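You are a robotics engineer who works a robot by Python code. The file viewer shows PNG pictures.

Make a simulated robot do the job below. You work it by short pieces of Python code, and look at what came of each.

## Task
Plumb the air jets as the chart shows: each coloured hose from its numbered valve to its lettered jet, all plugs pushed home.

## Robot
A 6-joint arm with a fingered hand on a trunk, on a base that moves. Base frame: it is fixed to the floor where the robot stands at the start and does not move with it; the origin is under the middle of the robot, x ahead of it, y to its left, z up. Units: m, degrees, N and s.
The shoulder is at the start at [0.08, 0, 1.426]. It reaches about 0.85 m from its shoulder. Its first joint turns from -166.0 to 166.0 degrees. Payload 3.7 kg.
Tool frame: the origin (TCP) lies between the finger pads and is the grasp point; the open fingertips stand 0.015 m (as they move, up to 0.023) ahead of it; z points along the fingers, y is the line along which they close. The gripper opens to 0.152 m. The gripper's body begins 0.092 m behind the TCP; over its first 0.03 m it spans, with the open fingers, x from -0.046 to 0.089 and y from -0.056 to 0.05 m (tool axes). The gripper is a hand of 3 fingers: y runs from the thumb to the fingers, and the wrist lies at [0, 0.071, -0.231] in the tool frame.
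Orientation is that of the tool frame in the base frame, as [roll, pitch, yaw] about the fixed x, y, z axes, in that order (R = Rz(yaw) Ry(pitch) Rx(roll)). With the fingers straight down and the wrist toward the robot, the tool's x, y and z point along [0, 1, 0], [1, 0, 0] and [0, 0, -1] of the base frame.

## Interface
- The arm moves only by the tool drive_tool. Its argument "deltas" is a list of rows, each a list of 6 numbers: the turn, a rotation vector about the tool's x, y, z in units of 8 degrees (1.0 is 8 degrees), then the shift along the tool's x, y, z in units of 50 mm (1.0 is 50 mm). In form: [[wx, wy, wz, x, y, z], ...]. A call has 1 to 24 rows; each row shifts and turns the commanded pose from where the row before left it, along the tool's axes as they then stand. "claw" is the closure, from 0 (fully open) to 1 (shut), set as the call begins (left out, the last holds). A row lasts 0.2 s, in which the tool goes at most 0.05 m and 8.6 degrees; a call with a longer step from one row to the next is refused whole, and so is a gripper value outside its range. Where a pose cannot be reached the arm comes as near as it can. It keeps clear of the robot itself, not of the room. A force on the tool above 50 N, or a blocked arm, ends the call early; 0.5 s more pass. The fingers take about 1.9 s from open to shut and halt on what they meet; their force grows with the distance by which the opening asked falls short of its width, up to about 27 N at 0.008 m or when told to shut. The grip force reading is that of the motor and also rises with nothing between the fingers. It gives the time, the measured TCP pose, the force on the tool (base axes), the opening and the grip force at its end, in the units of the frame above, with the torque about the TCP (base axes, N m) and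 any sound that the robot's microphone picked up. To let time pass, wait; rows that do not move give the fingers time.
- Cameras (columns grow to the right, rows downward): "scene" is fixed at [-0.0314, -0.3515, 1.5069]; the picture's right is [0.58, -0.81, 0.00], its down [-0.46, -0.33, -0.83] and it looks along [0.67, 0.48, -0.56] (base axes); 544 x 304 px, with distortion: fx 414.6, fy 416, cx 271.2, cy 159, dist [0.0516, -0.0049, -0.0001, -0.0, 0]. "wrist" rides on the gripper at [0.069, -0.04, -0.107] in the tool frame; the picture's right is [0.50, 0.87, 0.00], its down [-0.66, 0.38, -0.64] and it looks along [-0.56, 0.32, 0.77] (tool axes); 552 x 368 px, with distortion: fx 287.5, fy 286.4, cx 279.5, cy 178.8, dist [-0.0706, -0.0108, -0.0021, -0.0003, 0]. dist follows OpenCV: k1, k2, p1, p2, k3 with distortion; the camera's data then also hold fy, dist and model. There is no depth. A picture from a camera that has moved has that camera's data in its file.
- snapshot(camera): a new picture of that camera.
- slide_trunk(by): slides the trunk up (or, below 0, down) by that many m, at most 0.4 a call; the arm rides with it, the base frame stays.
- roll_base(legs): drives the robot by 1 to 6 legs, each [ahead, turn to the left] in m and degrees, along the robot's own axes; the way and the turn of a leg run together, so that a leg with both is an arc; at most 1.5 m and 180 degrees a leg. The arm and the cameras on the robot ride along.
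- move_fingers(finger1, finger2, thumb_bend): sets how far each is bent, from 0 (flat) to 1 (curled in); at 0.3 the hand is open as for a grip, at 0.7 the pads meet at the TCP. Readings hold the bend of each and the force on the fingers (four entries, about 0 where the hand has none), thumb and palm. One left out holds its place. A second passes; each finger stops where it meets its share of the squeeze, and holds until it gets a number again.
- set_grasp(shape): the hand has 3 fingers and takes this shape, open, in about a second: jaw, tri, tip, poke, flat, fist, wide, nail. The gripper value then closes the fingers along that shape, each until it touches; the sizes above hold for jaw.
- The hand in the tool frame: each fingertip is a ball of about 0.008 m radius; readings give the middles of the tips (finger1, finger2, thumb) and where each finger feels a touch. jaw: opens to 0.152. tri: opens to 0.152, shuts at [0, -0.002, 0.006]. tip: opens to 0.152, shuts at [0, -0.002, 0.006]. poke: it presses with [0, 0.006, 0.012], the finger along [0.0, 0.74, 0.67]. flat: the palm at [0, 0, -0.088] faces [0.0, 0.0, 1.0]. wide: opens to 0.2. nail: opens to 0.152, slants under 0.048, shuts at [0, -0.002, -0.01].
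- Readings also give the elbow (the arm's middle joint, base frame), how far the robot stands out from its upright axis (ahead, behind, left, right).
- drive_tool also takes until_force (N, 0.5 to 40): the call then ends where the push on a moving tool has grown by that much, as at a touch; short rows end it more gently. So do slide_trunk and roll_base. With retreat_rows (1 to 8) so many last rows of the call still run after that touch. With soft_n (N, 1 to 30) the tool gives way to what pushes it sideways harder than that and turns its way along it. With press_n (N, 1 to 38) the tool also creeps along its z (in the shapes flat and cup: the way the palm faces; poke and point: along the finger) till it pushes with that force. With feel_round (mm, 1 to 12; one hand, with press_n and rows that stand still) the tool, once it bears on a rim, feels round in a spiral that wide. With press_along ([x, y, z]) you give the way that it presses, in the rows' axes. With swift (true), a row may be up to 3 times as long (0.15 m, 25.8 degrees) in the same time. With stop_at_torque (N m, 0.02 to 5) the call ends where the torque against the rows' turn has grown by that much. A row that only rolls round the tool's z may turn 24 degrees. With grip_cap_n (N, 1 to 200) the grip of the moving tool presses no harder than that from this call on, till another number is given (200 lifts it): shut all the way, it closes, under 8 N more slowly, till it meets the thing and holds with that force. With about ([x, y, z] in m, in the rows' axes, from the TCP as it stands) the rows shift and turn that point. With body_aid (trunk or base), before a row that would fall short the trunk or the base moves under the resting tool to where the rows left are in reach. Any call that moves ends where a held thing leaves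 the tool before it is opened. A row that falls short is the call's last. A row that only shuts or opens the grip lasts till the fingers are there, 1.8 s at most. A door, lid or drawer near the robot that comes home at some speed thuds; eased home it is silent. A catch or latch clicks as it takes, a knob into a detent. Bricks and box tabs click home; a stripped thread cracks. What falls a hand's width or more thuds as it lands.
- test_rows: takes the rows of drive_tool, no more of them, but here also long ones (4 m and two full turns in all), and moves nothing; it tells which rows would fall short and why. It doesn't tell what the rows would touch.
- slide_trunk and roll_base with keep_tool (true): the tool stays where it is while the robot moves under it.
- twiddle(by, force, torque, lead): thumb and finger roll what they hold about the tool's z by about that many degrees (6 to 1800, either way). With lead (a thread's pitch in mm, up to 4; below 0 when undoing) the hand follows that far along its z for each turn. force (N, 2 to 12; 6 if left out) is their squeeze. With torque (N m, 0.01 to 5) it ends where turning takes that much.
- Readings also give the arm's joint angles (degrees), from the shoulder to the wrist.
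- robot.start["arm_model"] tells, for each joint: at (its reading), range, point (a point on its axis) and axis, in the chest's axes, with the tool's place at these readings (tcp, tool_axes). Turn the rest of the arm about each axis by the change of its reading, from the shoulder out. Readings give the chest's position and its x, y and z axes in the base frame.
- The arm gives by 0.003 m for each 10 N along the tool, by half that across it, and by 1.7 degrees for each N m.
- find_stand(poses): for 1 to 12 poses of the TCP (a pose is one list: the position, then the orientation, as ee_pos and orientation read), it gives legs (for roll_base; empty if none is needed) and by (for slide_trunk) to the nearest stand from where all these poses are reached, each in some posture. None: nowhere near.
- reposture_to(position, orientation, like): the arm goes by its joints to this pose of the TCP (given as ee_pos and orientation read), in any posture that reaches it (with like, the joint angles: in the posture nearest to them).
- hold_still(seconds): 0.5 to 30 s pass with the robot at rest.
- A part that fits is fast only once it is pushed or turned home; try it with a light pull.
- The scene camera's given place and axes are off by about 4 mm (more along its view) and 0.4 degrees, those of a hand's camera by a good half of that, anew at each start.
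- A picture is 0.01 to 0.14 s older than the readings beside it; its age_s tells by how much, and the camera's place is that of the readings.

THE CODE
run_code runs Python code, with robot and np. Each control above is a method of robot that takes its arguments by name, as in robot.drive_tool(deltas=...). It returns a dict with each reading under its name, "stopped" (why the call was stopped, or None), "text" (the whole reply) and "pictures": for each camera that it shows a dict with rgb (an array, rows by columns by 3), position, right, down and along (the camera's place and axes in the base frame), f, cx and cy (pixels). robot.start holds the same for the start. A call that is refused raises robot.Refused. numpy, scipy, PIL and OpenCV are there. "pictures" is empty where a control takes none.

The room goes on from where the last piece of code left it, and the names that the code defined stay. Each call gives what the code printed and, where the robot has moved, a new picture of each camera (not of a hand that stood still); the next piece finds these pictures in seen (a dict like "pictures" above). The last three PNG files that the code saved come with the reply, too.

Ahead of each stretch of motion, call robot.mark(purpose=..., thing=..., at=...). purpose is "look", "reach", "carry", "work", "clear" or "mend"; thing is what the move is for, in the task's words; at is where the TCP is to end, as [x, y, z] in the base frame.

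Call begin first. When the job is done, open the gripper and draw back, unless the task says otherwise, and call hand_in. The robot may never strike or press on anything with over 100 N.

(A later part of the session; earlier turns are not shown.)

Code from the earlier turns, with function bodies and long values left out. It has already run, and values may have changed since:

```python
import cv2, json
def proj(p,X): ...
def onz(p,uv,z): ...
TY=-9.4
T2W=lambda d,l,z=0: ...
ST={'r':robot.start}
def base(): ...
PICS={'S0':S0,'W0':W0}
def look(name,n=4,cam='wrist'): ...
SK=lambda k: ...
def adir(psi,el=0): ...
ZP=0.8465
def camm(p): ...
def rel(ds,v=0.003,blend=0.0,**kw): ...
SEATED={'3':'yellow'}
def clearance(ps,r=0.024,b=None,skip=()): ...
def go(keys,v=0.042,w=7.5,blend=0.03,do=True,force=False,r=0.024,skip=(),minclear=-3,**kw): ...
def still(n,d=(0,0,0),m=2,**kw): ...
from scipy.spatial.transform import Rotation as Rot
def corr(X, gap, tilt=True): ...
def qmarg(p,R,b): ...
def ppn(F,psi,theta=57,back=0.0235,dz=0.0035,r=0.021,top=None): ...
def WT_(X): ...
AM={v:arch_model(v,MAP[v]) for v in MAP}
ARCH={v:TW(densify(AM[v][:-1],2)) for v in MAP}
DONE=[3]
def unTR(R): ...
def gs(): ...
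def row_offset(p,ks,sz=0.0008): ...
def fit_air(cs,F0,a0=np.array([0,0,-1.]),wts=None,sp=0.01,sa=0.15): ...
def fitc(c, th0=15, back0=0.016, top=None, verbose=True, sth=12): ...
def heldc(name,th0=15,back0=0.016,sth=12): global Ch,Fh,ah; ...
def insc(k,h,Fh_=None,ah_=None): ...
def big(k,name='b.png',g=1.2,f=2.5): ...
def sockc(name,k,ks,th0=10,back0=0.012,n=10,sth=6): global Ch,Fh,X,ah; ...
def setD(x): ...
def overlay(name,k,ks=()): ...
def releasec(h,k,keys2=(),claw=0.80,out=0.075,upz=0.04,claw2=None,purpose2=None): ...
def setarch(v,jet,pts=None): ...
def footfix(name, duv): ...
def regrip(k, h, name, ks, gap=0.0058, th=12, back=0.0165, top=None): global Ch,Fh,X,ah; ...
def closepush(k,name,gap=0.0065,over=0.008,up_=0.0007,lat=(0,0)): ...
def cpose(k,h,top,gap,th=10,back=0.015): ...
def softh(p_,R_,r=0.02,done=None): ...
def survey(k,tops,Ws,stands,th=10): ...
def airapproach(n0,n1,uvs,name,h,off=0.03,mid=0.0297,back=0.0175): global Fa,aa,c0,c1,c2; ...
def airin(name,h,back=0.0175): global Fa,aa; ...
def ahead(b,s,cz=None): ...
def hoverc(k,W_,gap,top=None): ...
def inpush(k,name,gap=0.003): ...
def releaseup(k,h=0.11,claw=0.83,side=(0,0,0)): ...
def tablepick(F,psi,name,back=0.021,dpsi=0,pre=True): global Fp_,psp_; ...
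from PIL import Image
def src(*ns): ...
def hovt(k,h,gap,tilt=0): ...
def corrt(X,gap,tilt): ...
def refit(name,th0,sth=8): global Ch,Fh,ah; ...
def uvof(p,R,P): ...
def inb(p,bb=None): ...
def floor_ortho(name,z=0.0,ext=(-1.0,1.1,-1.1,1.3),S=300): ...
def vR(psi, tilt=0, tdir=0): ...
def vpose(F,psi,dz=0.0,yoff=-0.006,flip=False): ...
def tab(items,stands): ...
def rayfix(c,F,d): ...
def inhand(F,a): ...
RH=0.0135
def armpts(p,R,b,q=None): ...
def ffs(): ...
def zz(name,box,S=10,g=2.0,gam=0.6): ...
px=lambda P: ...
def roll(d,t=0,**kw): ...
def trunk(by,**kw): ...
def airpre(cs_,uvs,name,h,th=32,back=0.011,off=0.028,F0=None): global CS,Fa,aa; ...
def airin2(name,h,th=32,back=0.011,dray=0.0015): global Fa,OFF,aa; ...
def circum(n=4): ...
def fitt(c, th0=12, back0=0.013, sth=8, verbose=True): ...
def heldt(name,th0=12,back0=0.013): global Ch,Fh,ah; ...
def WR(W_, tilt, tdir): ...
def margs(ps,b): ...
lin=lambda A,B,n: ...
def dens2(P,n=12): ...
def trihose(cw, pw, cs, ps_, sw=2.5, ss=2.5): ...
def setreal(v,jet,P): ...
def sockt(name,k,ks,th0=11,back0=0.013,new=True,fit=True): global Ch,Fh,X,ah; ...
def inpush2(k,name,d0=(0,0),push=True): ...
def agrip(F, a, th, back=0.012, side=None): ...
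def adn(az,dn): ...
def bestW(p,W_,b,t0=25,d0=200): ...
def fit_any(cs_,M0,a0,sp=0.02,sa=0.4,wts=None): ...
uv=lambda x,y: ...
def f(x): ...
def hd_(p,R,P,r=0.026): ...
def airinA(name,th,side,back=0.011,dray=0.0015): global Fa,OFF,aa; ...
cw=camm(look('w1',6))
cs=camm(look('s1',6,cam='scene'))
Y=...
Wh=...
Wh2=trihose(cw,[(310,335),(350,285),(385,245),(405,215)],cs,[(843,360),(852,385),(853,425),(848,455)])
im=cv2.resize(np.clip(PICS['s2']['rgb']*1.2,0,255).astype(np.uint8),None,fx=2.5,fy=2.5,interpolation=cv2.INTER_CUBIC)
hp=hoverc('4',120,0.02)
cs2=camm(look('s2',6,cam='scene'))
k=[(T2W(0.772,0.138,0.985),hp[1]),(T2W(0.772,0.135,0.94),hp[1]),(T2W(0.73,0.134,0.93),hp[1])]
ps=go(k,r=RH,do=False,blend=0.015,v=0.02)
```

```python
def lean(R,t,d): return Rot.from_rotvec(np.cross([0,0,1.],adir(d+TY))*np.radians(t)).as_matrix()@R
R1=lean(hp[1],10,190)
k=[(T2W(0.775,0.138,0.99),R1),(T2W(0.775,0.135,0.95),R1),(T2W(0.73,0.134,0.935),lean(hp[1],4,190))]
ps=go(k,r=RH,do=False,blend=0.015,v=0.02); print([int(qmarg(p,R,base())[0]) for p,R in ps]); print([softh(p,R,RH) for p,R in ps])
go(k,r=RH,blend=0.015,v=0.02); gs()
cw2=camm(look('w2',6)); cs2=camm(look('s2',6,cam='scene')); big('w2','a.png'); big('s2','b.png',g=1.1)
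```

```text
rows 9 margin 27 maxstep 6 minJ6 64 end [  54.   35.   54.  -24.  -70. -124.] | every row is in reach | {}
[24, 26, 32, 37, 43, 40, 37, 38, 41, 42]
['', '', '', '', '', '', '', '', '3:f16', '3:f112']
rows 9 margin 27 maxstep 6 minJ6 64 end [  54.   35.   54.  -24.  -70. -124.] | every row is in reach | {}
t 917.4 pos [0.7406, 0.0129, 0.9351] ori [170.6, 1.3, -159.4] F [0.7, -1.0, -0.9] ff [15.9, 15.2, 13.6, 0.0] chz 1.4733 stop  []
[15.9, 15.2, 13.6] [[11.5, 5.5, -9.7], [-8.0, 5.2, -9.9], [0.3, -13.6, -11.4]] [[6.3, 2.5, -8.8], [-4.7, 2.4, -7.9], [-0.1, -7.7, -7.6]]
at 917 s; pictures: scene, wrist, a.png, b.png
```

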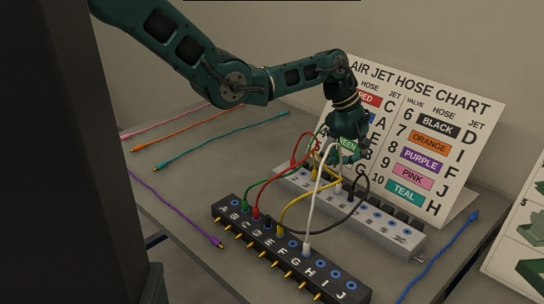

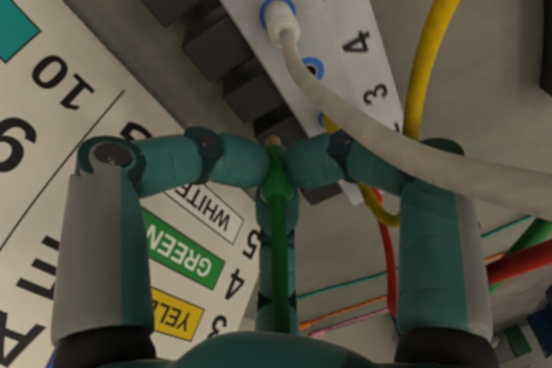

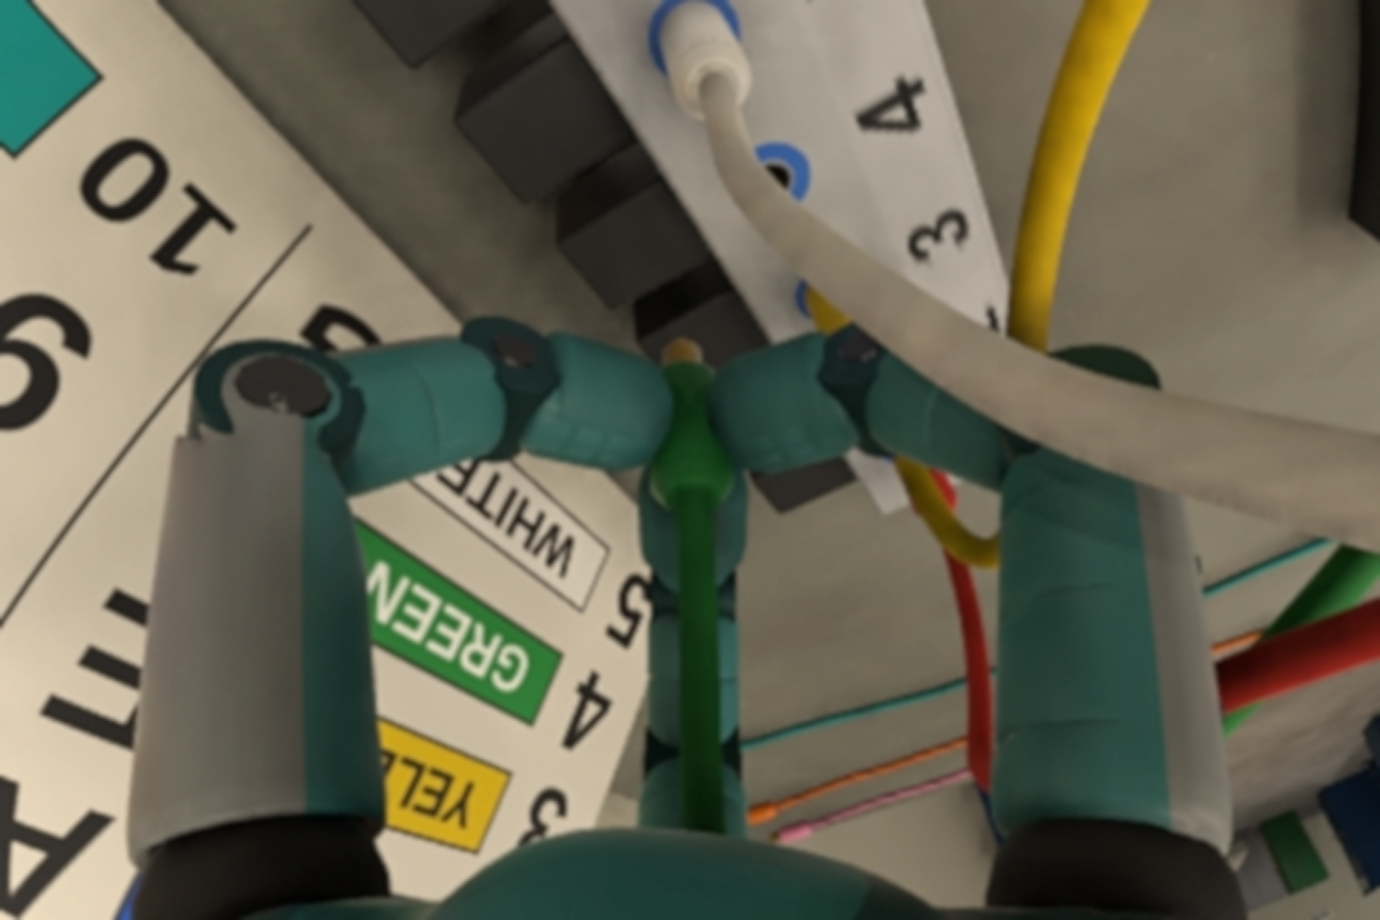

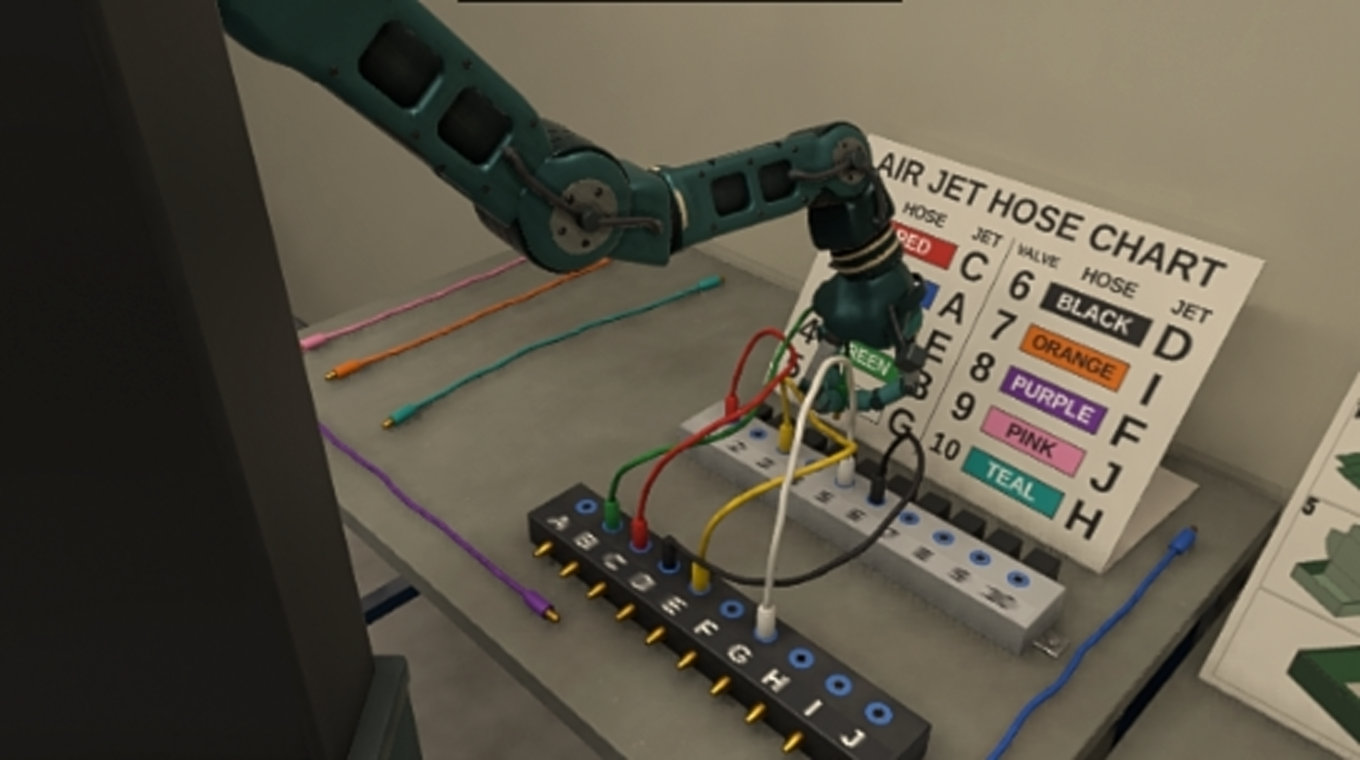

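```python
go([(hp[0]+T2W(0.004,0,0.002),hp[1])],r=RH,v=0.012,until_force=5); gs()
still(3); sockt('v4','4',['2','3','4','5']); big('v4','b.png')
```

```text
rows 5 margin 44 maxstep 1 minJ6 70 end [  54.   33.   54.  -25.  -71. -125.] | every row is in reach | {'valves': (39, 'th'), 'plugs': (19, 'th')}
t 919.3 pos [0.7128, 0.0178, 0.9155] ori [169.2, -2.4, -159.3] F [1.1, -0.5, 0.8] ff [16.2, 15.1, 13.5, 0.0] chz 1.4732 stop  []
[16.2, 15.1, 13.5] [[11.5, 5.5, -9.7], [-9.7, 4.6, -10.3], [0.3, -13.6, -11.4]] [[6.3, 1.9, -7.1], [-4.8, 2.0, -8.3], [-0.1, -8.5, -6.5]]
t 920.0 pos [0.7128, 0.0179, 0.9156] ori [169.2, -2.4, -159.3] F [1.0, 0.3, -0.2] ff [16.2, 15.2, 13.6, 0.0] chz 1.4732 stop  ['mean force: [1.22, 0.13, 0.44]']
centre [ 0.9 -1.5 -7.9] back 12.1 theta 2.6 ntilt -1.2 off -0.2 0.4 sc 1.18 tip [ 0.1 -2.4 21. ]
row [ 0.4  2.6 -0.2] 0.93
tip rel [ 2.1  2.3 19.3] tilt 8.3
at 920 s; pictures: scene, wrist, a.png, b.png
```

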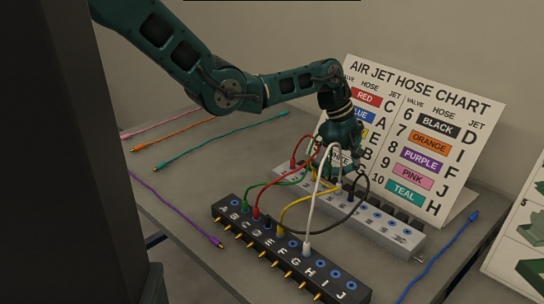

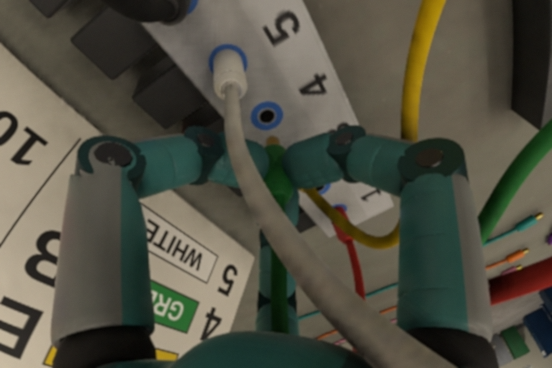

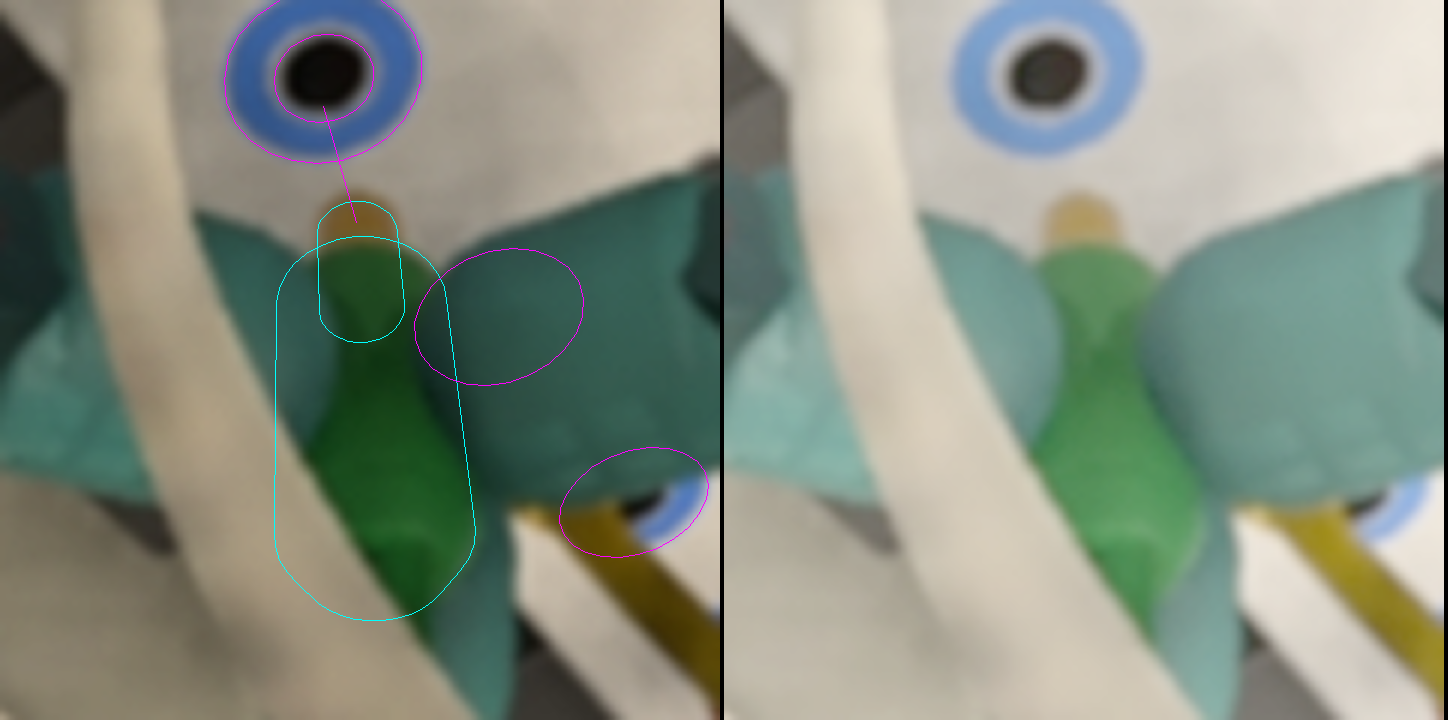

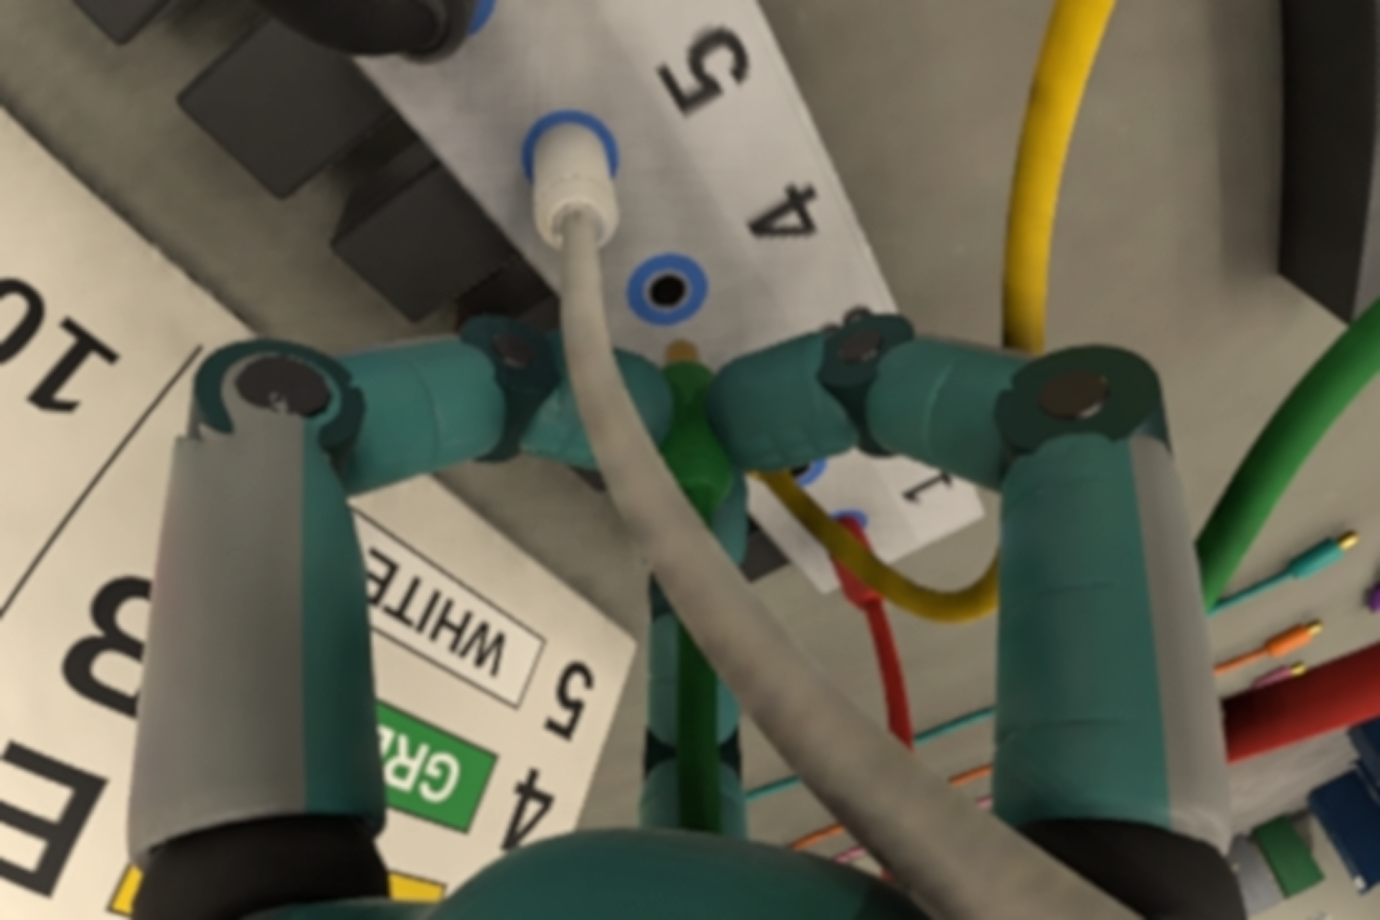

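```python
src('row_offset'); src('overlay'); c=camm(PICS['v4'])
for ks in (['4'],['4','5'],['2','4']):
    x,v=row_offset(c,ks); print(ks,np.round(x*1e3,1),round(v,2))
print(np.round((onz(c,np.array([667,289])/2.5-0.3,SK('4')[2])-SK('4'))*1e3,1))
```

```text
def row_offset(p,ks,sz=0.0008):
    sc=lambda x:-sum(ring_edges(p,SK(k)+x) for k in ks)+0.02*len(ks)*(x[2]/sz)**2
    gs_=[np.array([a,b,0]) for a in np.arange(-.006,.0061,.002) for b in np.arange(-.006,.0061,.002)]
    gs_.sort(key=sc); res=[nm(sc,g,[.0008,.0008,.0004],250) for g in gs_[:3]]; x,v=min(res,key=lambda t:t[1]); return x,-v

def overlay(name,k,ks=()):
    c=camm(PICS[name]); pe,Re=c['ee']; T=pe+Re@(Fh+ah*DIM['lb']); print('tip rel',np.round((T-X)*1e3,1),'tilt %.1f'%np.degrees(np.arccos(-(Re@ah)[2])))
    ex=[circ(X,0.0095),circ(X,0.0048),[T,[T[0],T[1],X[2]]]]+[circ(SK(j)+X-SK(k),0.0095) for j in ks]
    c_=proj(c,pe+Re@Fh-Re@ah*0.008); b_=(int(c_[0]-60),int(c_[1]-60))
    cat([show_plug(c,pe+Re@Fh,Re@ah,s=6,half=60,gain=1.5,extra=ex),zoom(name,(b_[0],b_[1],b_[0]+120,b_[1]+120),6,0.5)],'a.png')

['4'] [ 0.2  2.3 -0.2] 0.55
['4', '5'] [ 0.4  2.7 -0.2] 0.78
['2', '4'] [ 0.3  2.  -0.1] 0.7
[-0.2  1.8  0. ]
at 920 s; pictures: none, as the robot has not moved
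```

```python
X=SK('4')+np.array([0.1,2.1,-0.1])*1e-3
robot.mark(purpose='work',thing='green plug into valve 4',at=[float(x) for x in corr(X,-0.013)[0]])
go([corr(X,0.003)],v=0.008,w=4,r=RH); still(2); gs()
c=camm(look('v4b',10)); Fh,ah,Ch=fitt(c,4,0.012,sth=6); x,v=row_offset(c,['4']); print(np.round(x*1e3,1),v); overlay('v4b','4',['5'])
```

```text
rows 4 margin 44 maxstep 3 minJ6 67 end [  51.   27.   60.  -33.  -67. -118.] | every row is in reach | {'valves': (25, 'th'), 'plugs': (7, 'f2')}
t 921.2 pos [0.7086, 0.0176, 0.901] ori [177.1, -1.4, -159.7] F [1.3, 0.0, 1.3] ff [16.3, 15.1, 13.5, 0.1] chz 1.4733 stop  []
t 921.6 pos [0.7083, 0.0177, 0.9009] ori [177.3, -1.6, -159.6] F [1.1, -0.6, 0.4] ff [16.1, 15.1, 13.7, 0.1] chz 1.4732 stop  ['mean force: [1.41, -0.55, 0.76]']
[16.1, 15.1, 13.7] [[11.5, 5.5, -9.7], [-9.7, 4.6, -10.3], [0.3, -13.6, -11.4]] [[6.4, 2.9, -7.5], [-5.1, 2.3, -8.1], [-0.3, -8.3, -7.2]]
centre [ 0.8 -1.6 -7.6] back 11.8 theta 2.2 ntilt -2.2 off 0.2 0.6 sc 1.38 tip [-0.1 -2.  20.7]
[-0.   2.7 -0.1] 0.40146591342305143
tip rel [-0.7  0.3  4.8] tilt 0.8
at 922 s; pictures: scene, wrist, a.png
```

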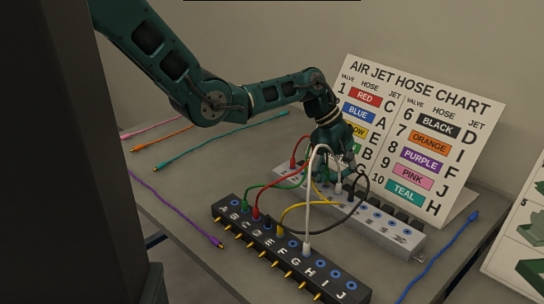

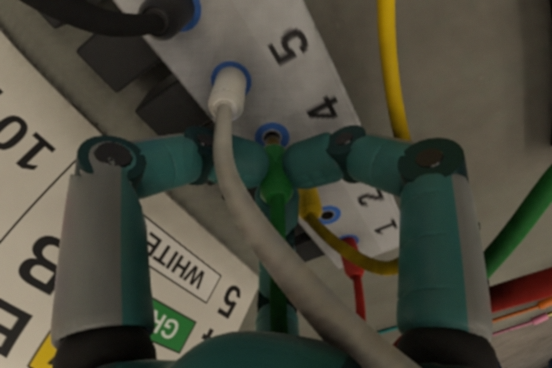

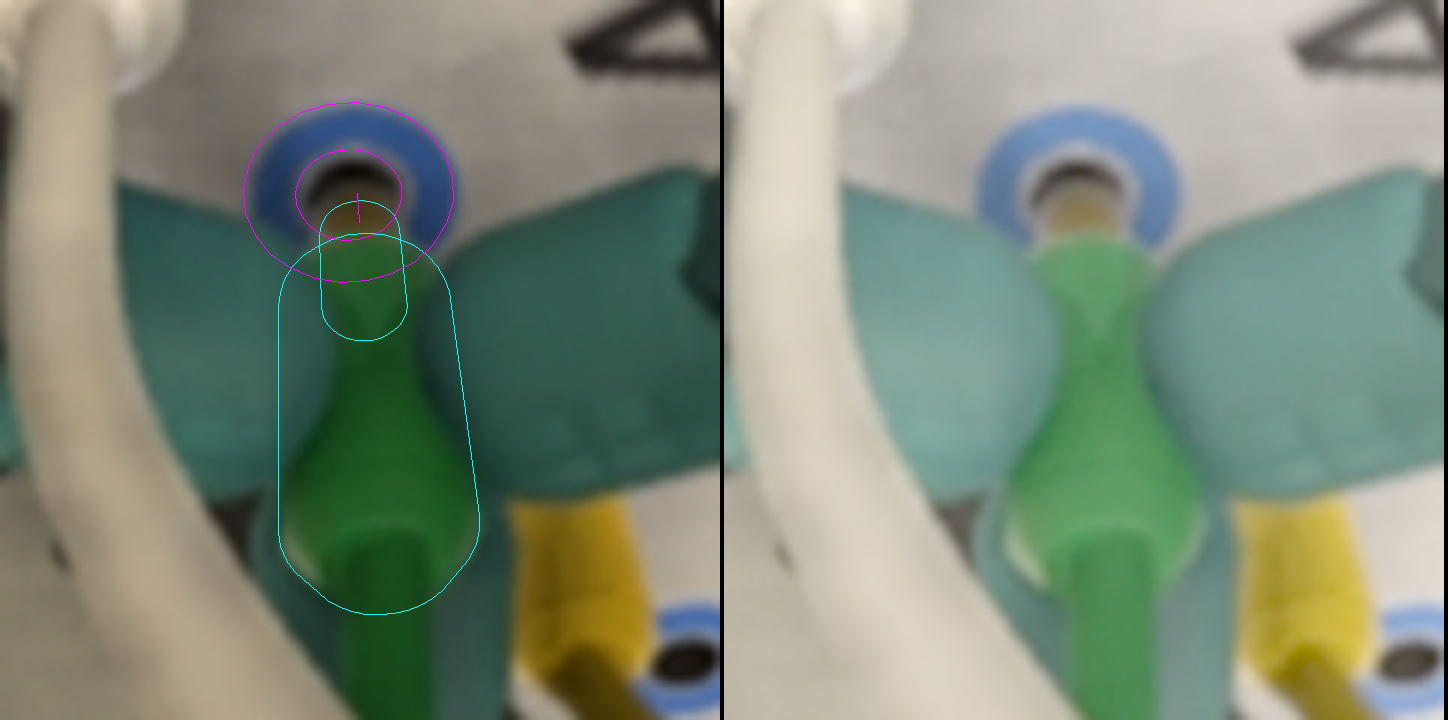

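```python
X=SK('4')+np.array([0.0,2.6,-0.1])*1e-3
sn=inpush2('4','v4c',(0.0006,0.0002))
```

```text
t 923.7 pos [0.7089, 0.0179, 0.8918] ori [177.0, -1.4, -159.7] F [2.6, 0.9, -1.4] ff [16.5, 16.4, 14.1, 0.0] chz 1.4732 stop stopped in row 7: the force on the tool changed by as much a []
tip depth -4.3
t 925.9 pos [0.7093, 0.0169, 0.8825] ori [177.5, -1.1, -159.5] F [-1.1, 5.8, 18.9] ff [28.7, 28.5, 27.4, 0.1] chz 1.4741 stop  ['heard: snap']
[28.7, 28.5, 27.4] [[11.5, 5.5, -9.7], [-10.6, 5.3, -9.8], [0.7, -13.0, -9.4]] [[6.0, 2.0, -5.0], [-4.8, 1.7, -5.2], [0.3, -8.2, -5.7]]
True
tip rel [  0.6  -1.  -13.6] tilt 1.1
at 926 s; pictures: scene, wrist, a.png
```

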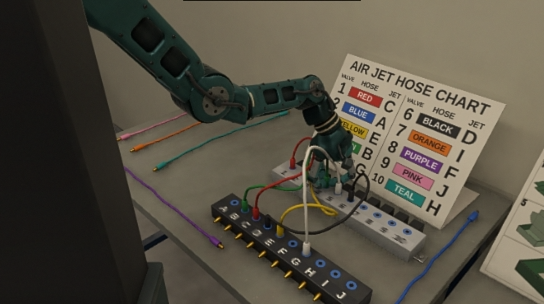

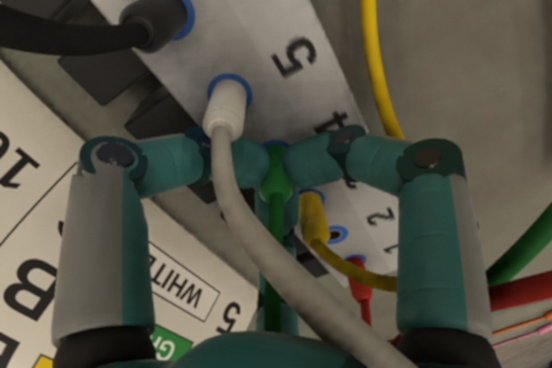

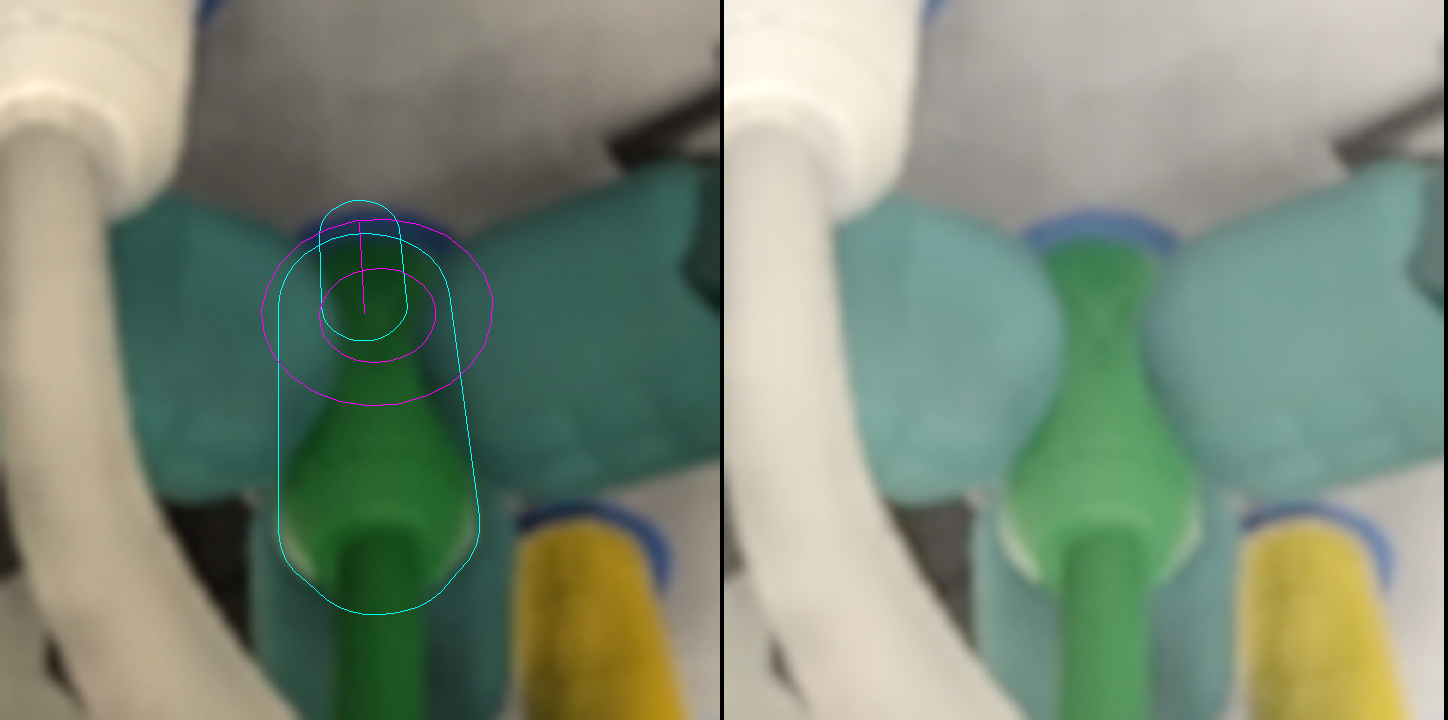

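```python
SEATED['4']='green' if isinstance(SEATED,dict) else None; print(SEATED)
robot.mark(purpose='clear',thing='green plug in valve 4',at=[float(x) for x in T2W(0.77,0.112,1.07)])
still(2,(0,0,0.005)); still(5,(0,0,0.010),m=5,claw=0.81); rel([(0,0,0.022)],v=0.006,until_force=4); gs()
look('w2',6); look('s2',6,cam='scene'); big('w2','a.png'); Image.fromarray(zz('s2',(230,90,420,260),6,1.2,0.9)).save('b.png')
```

```text
{'3': 'yellow', 'E': 'yellow', 'D': 'black', '6': 'black', 'C': 'red', '1': 'red', 'B': 'green', 'G': 'white', '5': 'white', '4': 'green'}
t 926.7 pos [0.7092, 0.017, 0.8826] ori [177.3, -1.3, -159.7] F [-0.2, 3.4, 8.5] ff [27.3, 27.5, 25.9, 0.0] chz 1.4729 stop  []
t 928.1 pos [0.708, 0.0159, 0.8885] ori [177.0, -1.5, -159.7] F [1.2, -0.3, 0.5] ff [0.0, 0.0, 0.1, 0.0] chz 1.4723 stop  []
t 929.3 pos [0.7092, 0.016, 0.9106] ori [177.3, -1.4, -159.7] F [1.0, -0.7, -0.2] ff [0.0, 0.1, 0.0, 0.0] chz 1.4723 stop  []
[0.0, 0.1, 0.0] [[19.1, 10.8, -9.6], [-20.3, 10.8, -10.2], [-0.5, -23.3, -10.2]] []
at 929 s; pictures: scene, wrist, a.png, b.png
```

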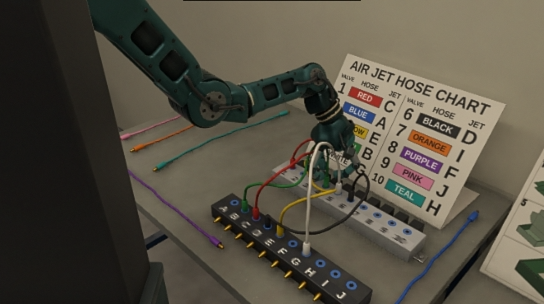

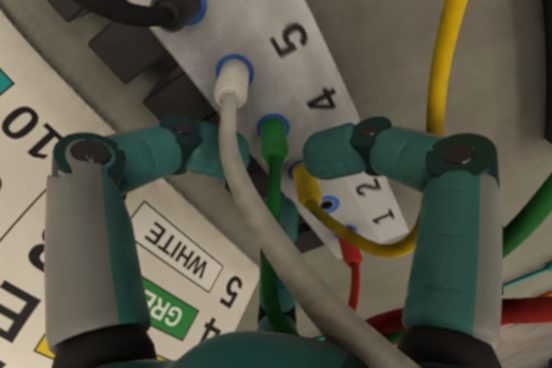

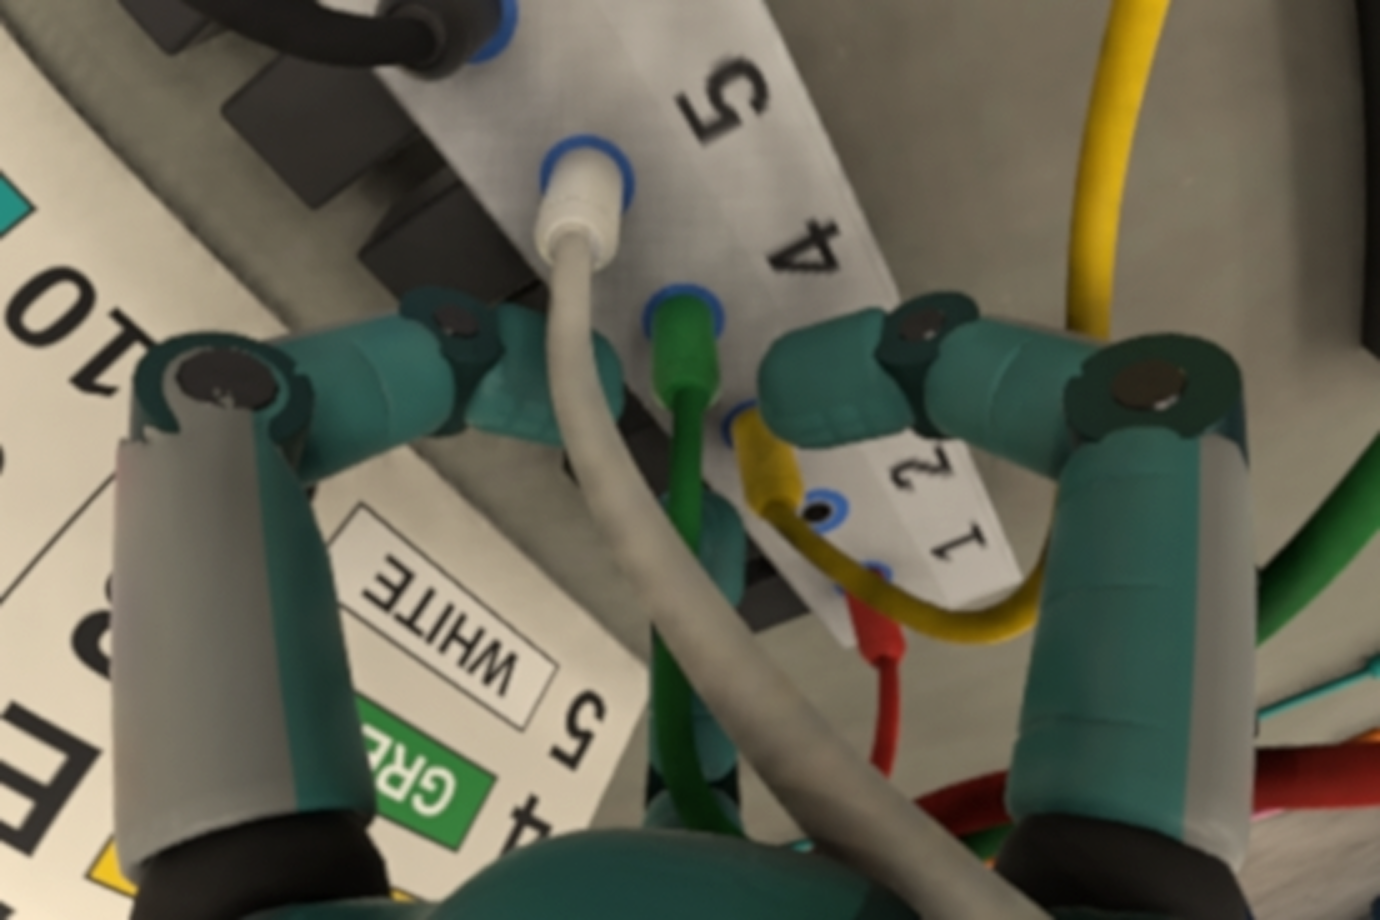

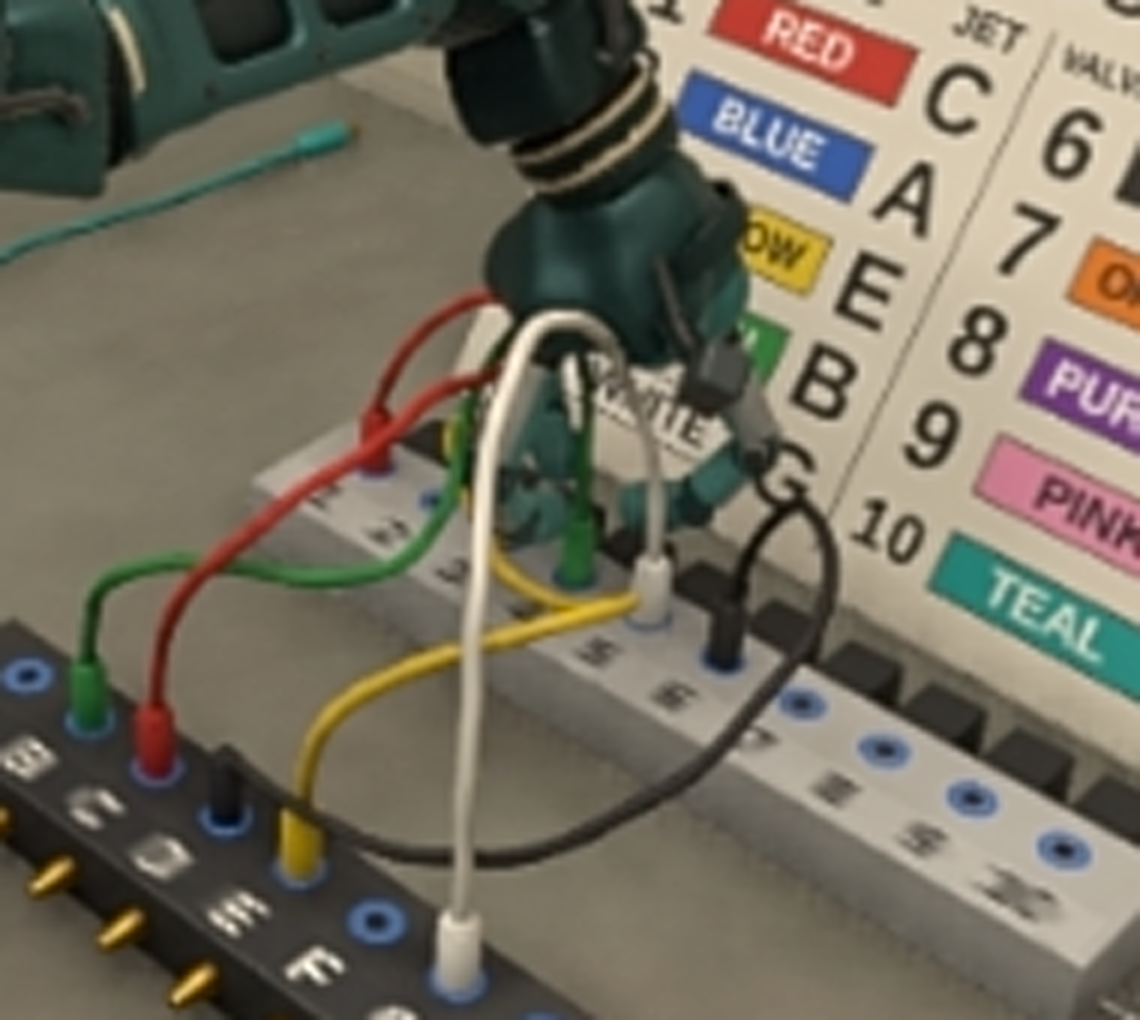

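```python
Rn=ST['cmd'][1]
go([(T2W(0.722,0.112,0.935),lean(Rn,3,200)),(T2W(0.752,0.108,0.975),lean(Rn,6,200))],r=0.023,v=0.01,blend=0.02,until_force=4); gs()
look('w2',6); look('s2',6,cam='scene'); big('w2','a.png'); Image.fromarray(zz('s2',(230,90,420,260),6,1.2,0.9)).save('b.png')
```

```text
rows 11 margin 45 maxstep 1 minJ6 69 end [  55.   33.   64.  -28.  -70. -125.] | every row is in reach | {'valves': (39, 'th'), 'plugs': (16, 'f1')}
t 933.5 pos [0.7592, -0.0163, 0.9743] ori [178.2, 4.7, -159.8] F [-0.2, 0.7, -1.0] ff [0.1, 0.0, 0.0, 0.0] chz 1.4723 stop  []
[0.1, 0.0, 0.0] [[20.4, 12.1, -10.1], [-20.3, 10.8, -10.2], [-0.5, -23.3, -10.2]] []
at 933 s; pictures: scene, wrist, a.png, b.png
```

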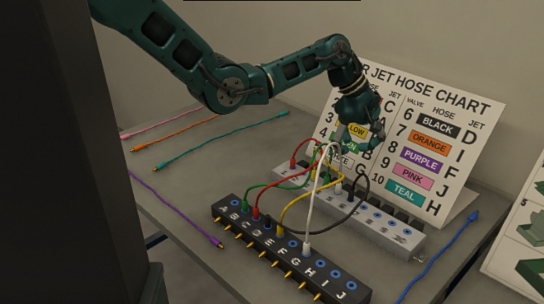

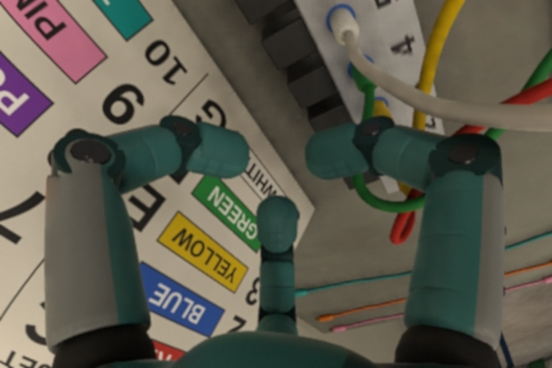

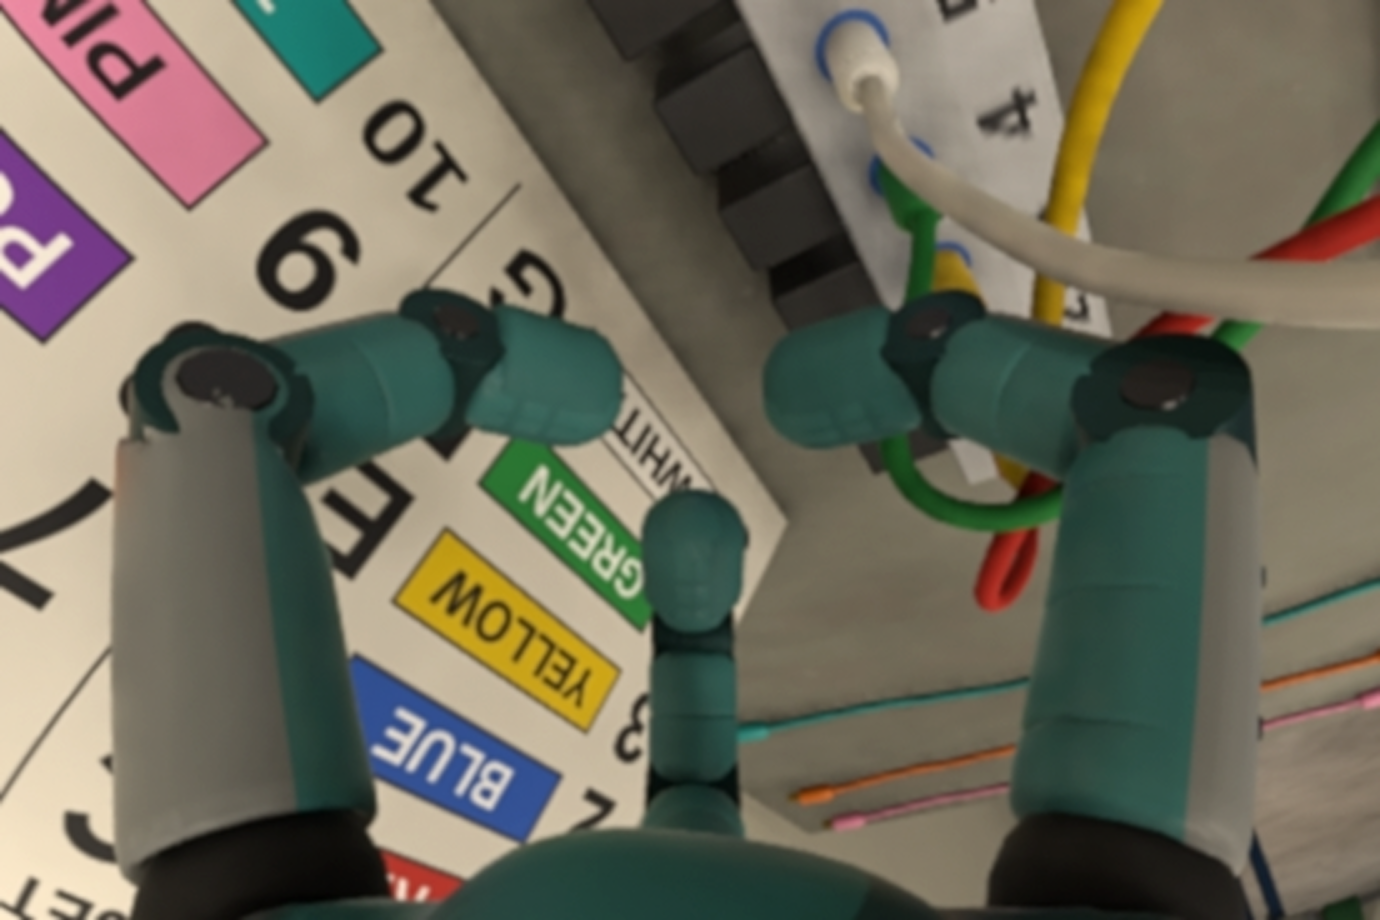

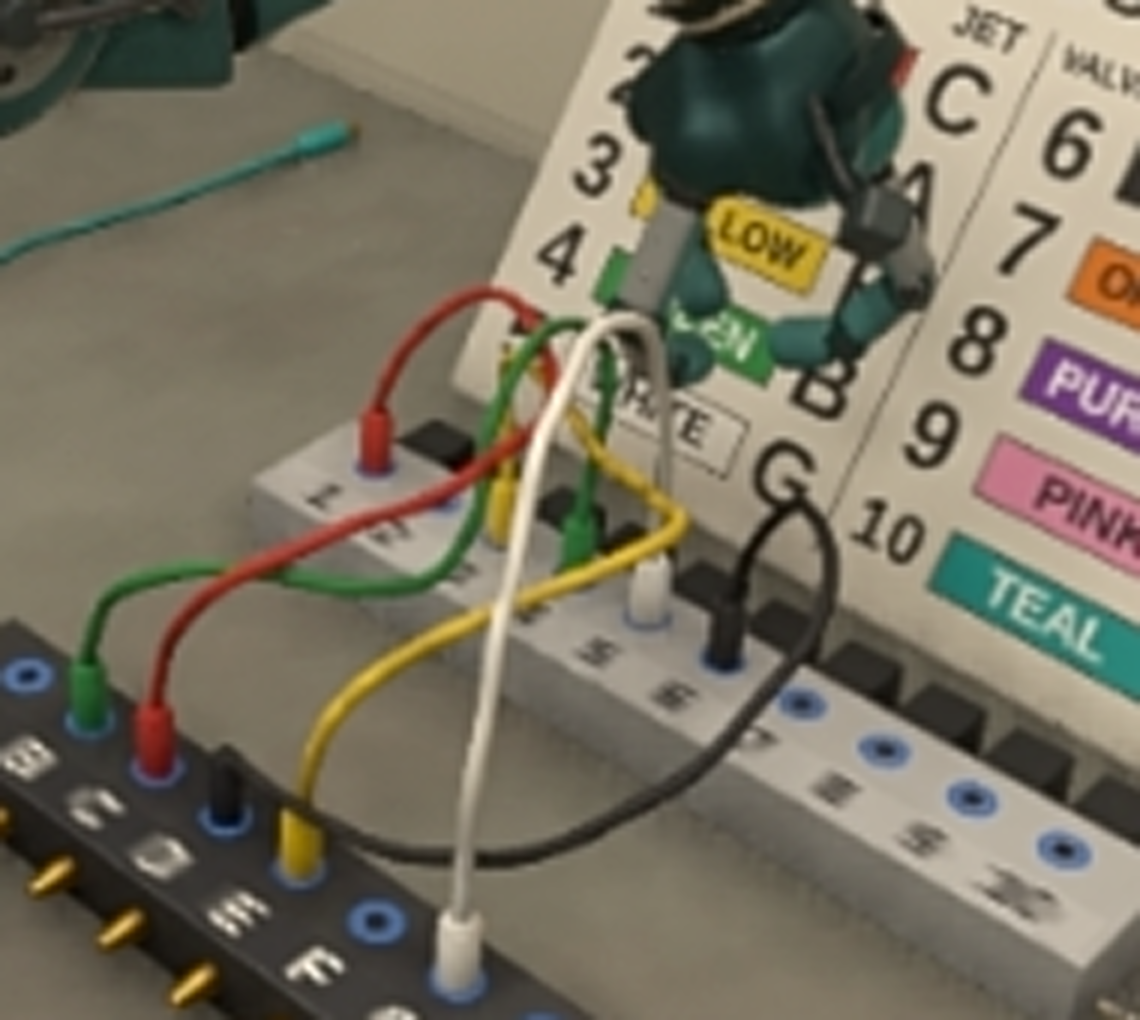

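```python
cs=camm(look('s3',10,cam='scene')); Image.fromarray(zz('s3',(70,130,250,270),7,1.3,0.9)).save('a.png')
Fp=T2W(0.404,0.671,ZP); psi=90+TY
items=[('pick',ppn(Fp,psi,57,back=0.021)),('pick+10',(ppn(Fp,psi,57,back=0.021)[0]+[0,0,0.1],ppn(Fp,psi,57)[1])),('edge',ppn(T2W(0.404,0.80,ZP),psi,57,back=0.021)),('over',ppn(T2W(0.404,0.865,0.825),psi,57,back=0.021)),
 ('endon',agrip(T2W(0.404,0.865,0.80),adn(90,55),22,side=T2W(0,1,1))[:2]),('endon40',agrip(T2W(0.404,0.87,0.81),adn(90,40),22,side=T2W(0,1,1))[:2])]
print(unTR(items[0][1][1]),unTR(items[4][1][1]))
tab(items,[(-0.045,1.472),(-0.045,1.35),(-0.045,1.24),(0.05,1.472),(0.05,1.35),(0.12,1.472),(0.12,1.35)])
```

```text
[90. 57.  0.] [90. 77. -0.]
                          s-0.04 z1.47   s-0.04 z1.35   s-0.04 z1.24   s 0.05 z1.47   s 0.05 z1.35   s 0.12 z1.47   s 0.12 z1.35   
pick                       28  -34   73   20  -42  120   24  -58  143    8  -31   77    2  -39  123   -3  -26   71  -10  -33  123  {'table': (0, 'f1')}
pick+10                    21  -40  113   23  -57  141   14  -76  158    2  -37  116    5  -55  145   -9  -30  116   -8  -50  147  {}
edge                      -99             43  -29  118   26  -46  146   32  -21   62   24  -30  136   19  -14   69   13  -28  148  {'table': (0, 'f1')}
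over                      -99             11  -22   66   34  -34  138  -99             36  -21  126   18  -20   29   24  -21  146  {'table': (11, 'f1')}
endon                     -99            -99             21  -43  151  -99             18  -35  154    8   -8   81    7  -41  165  {'table': (22, 'f1')}
endon40                   -99            -99             31  -35  141  -99             38  -23  134   17  -18   29   19  -25  153  {'table': (16, 'f1')}
at 933 s; pictures: a.png
```

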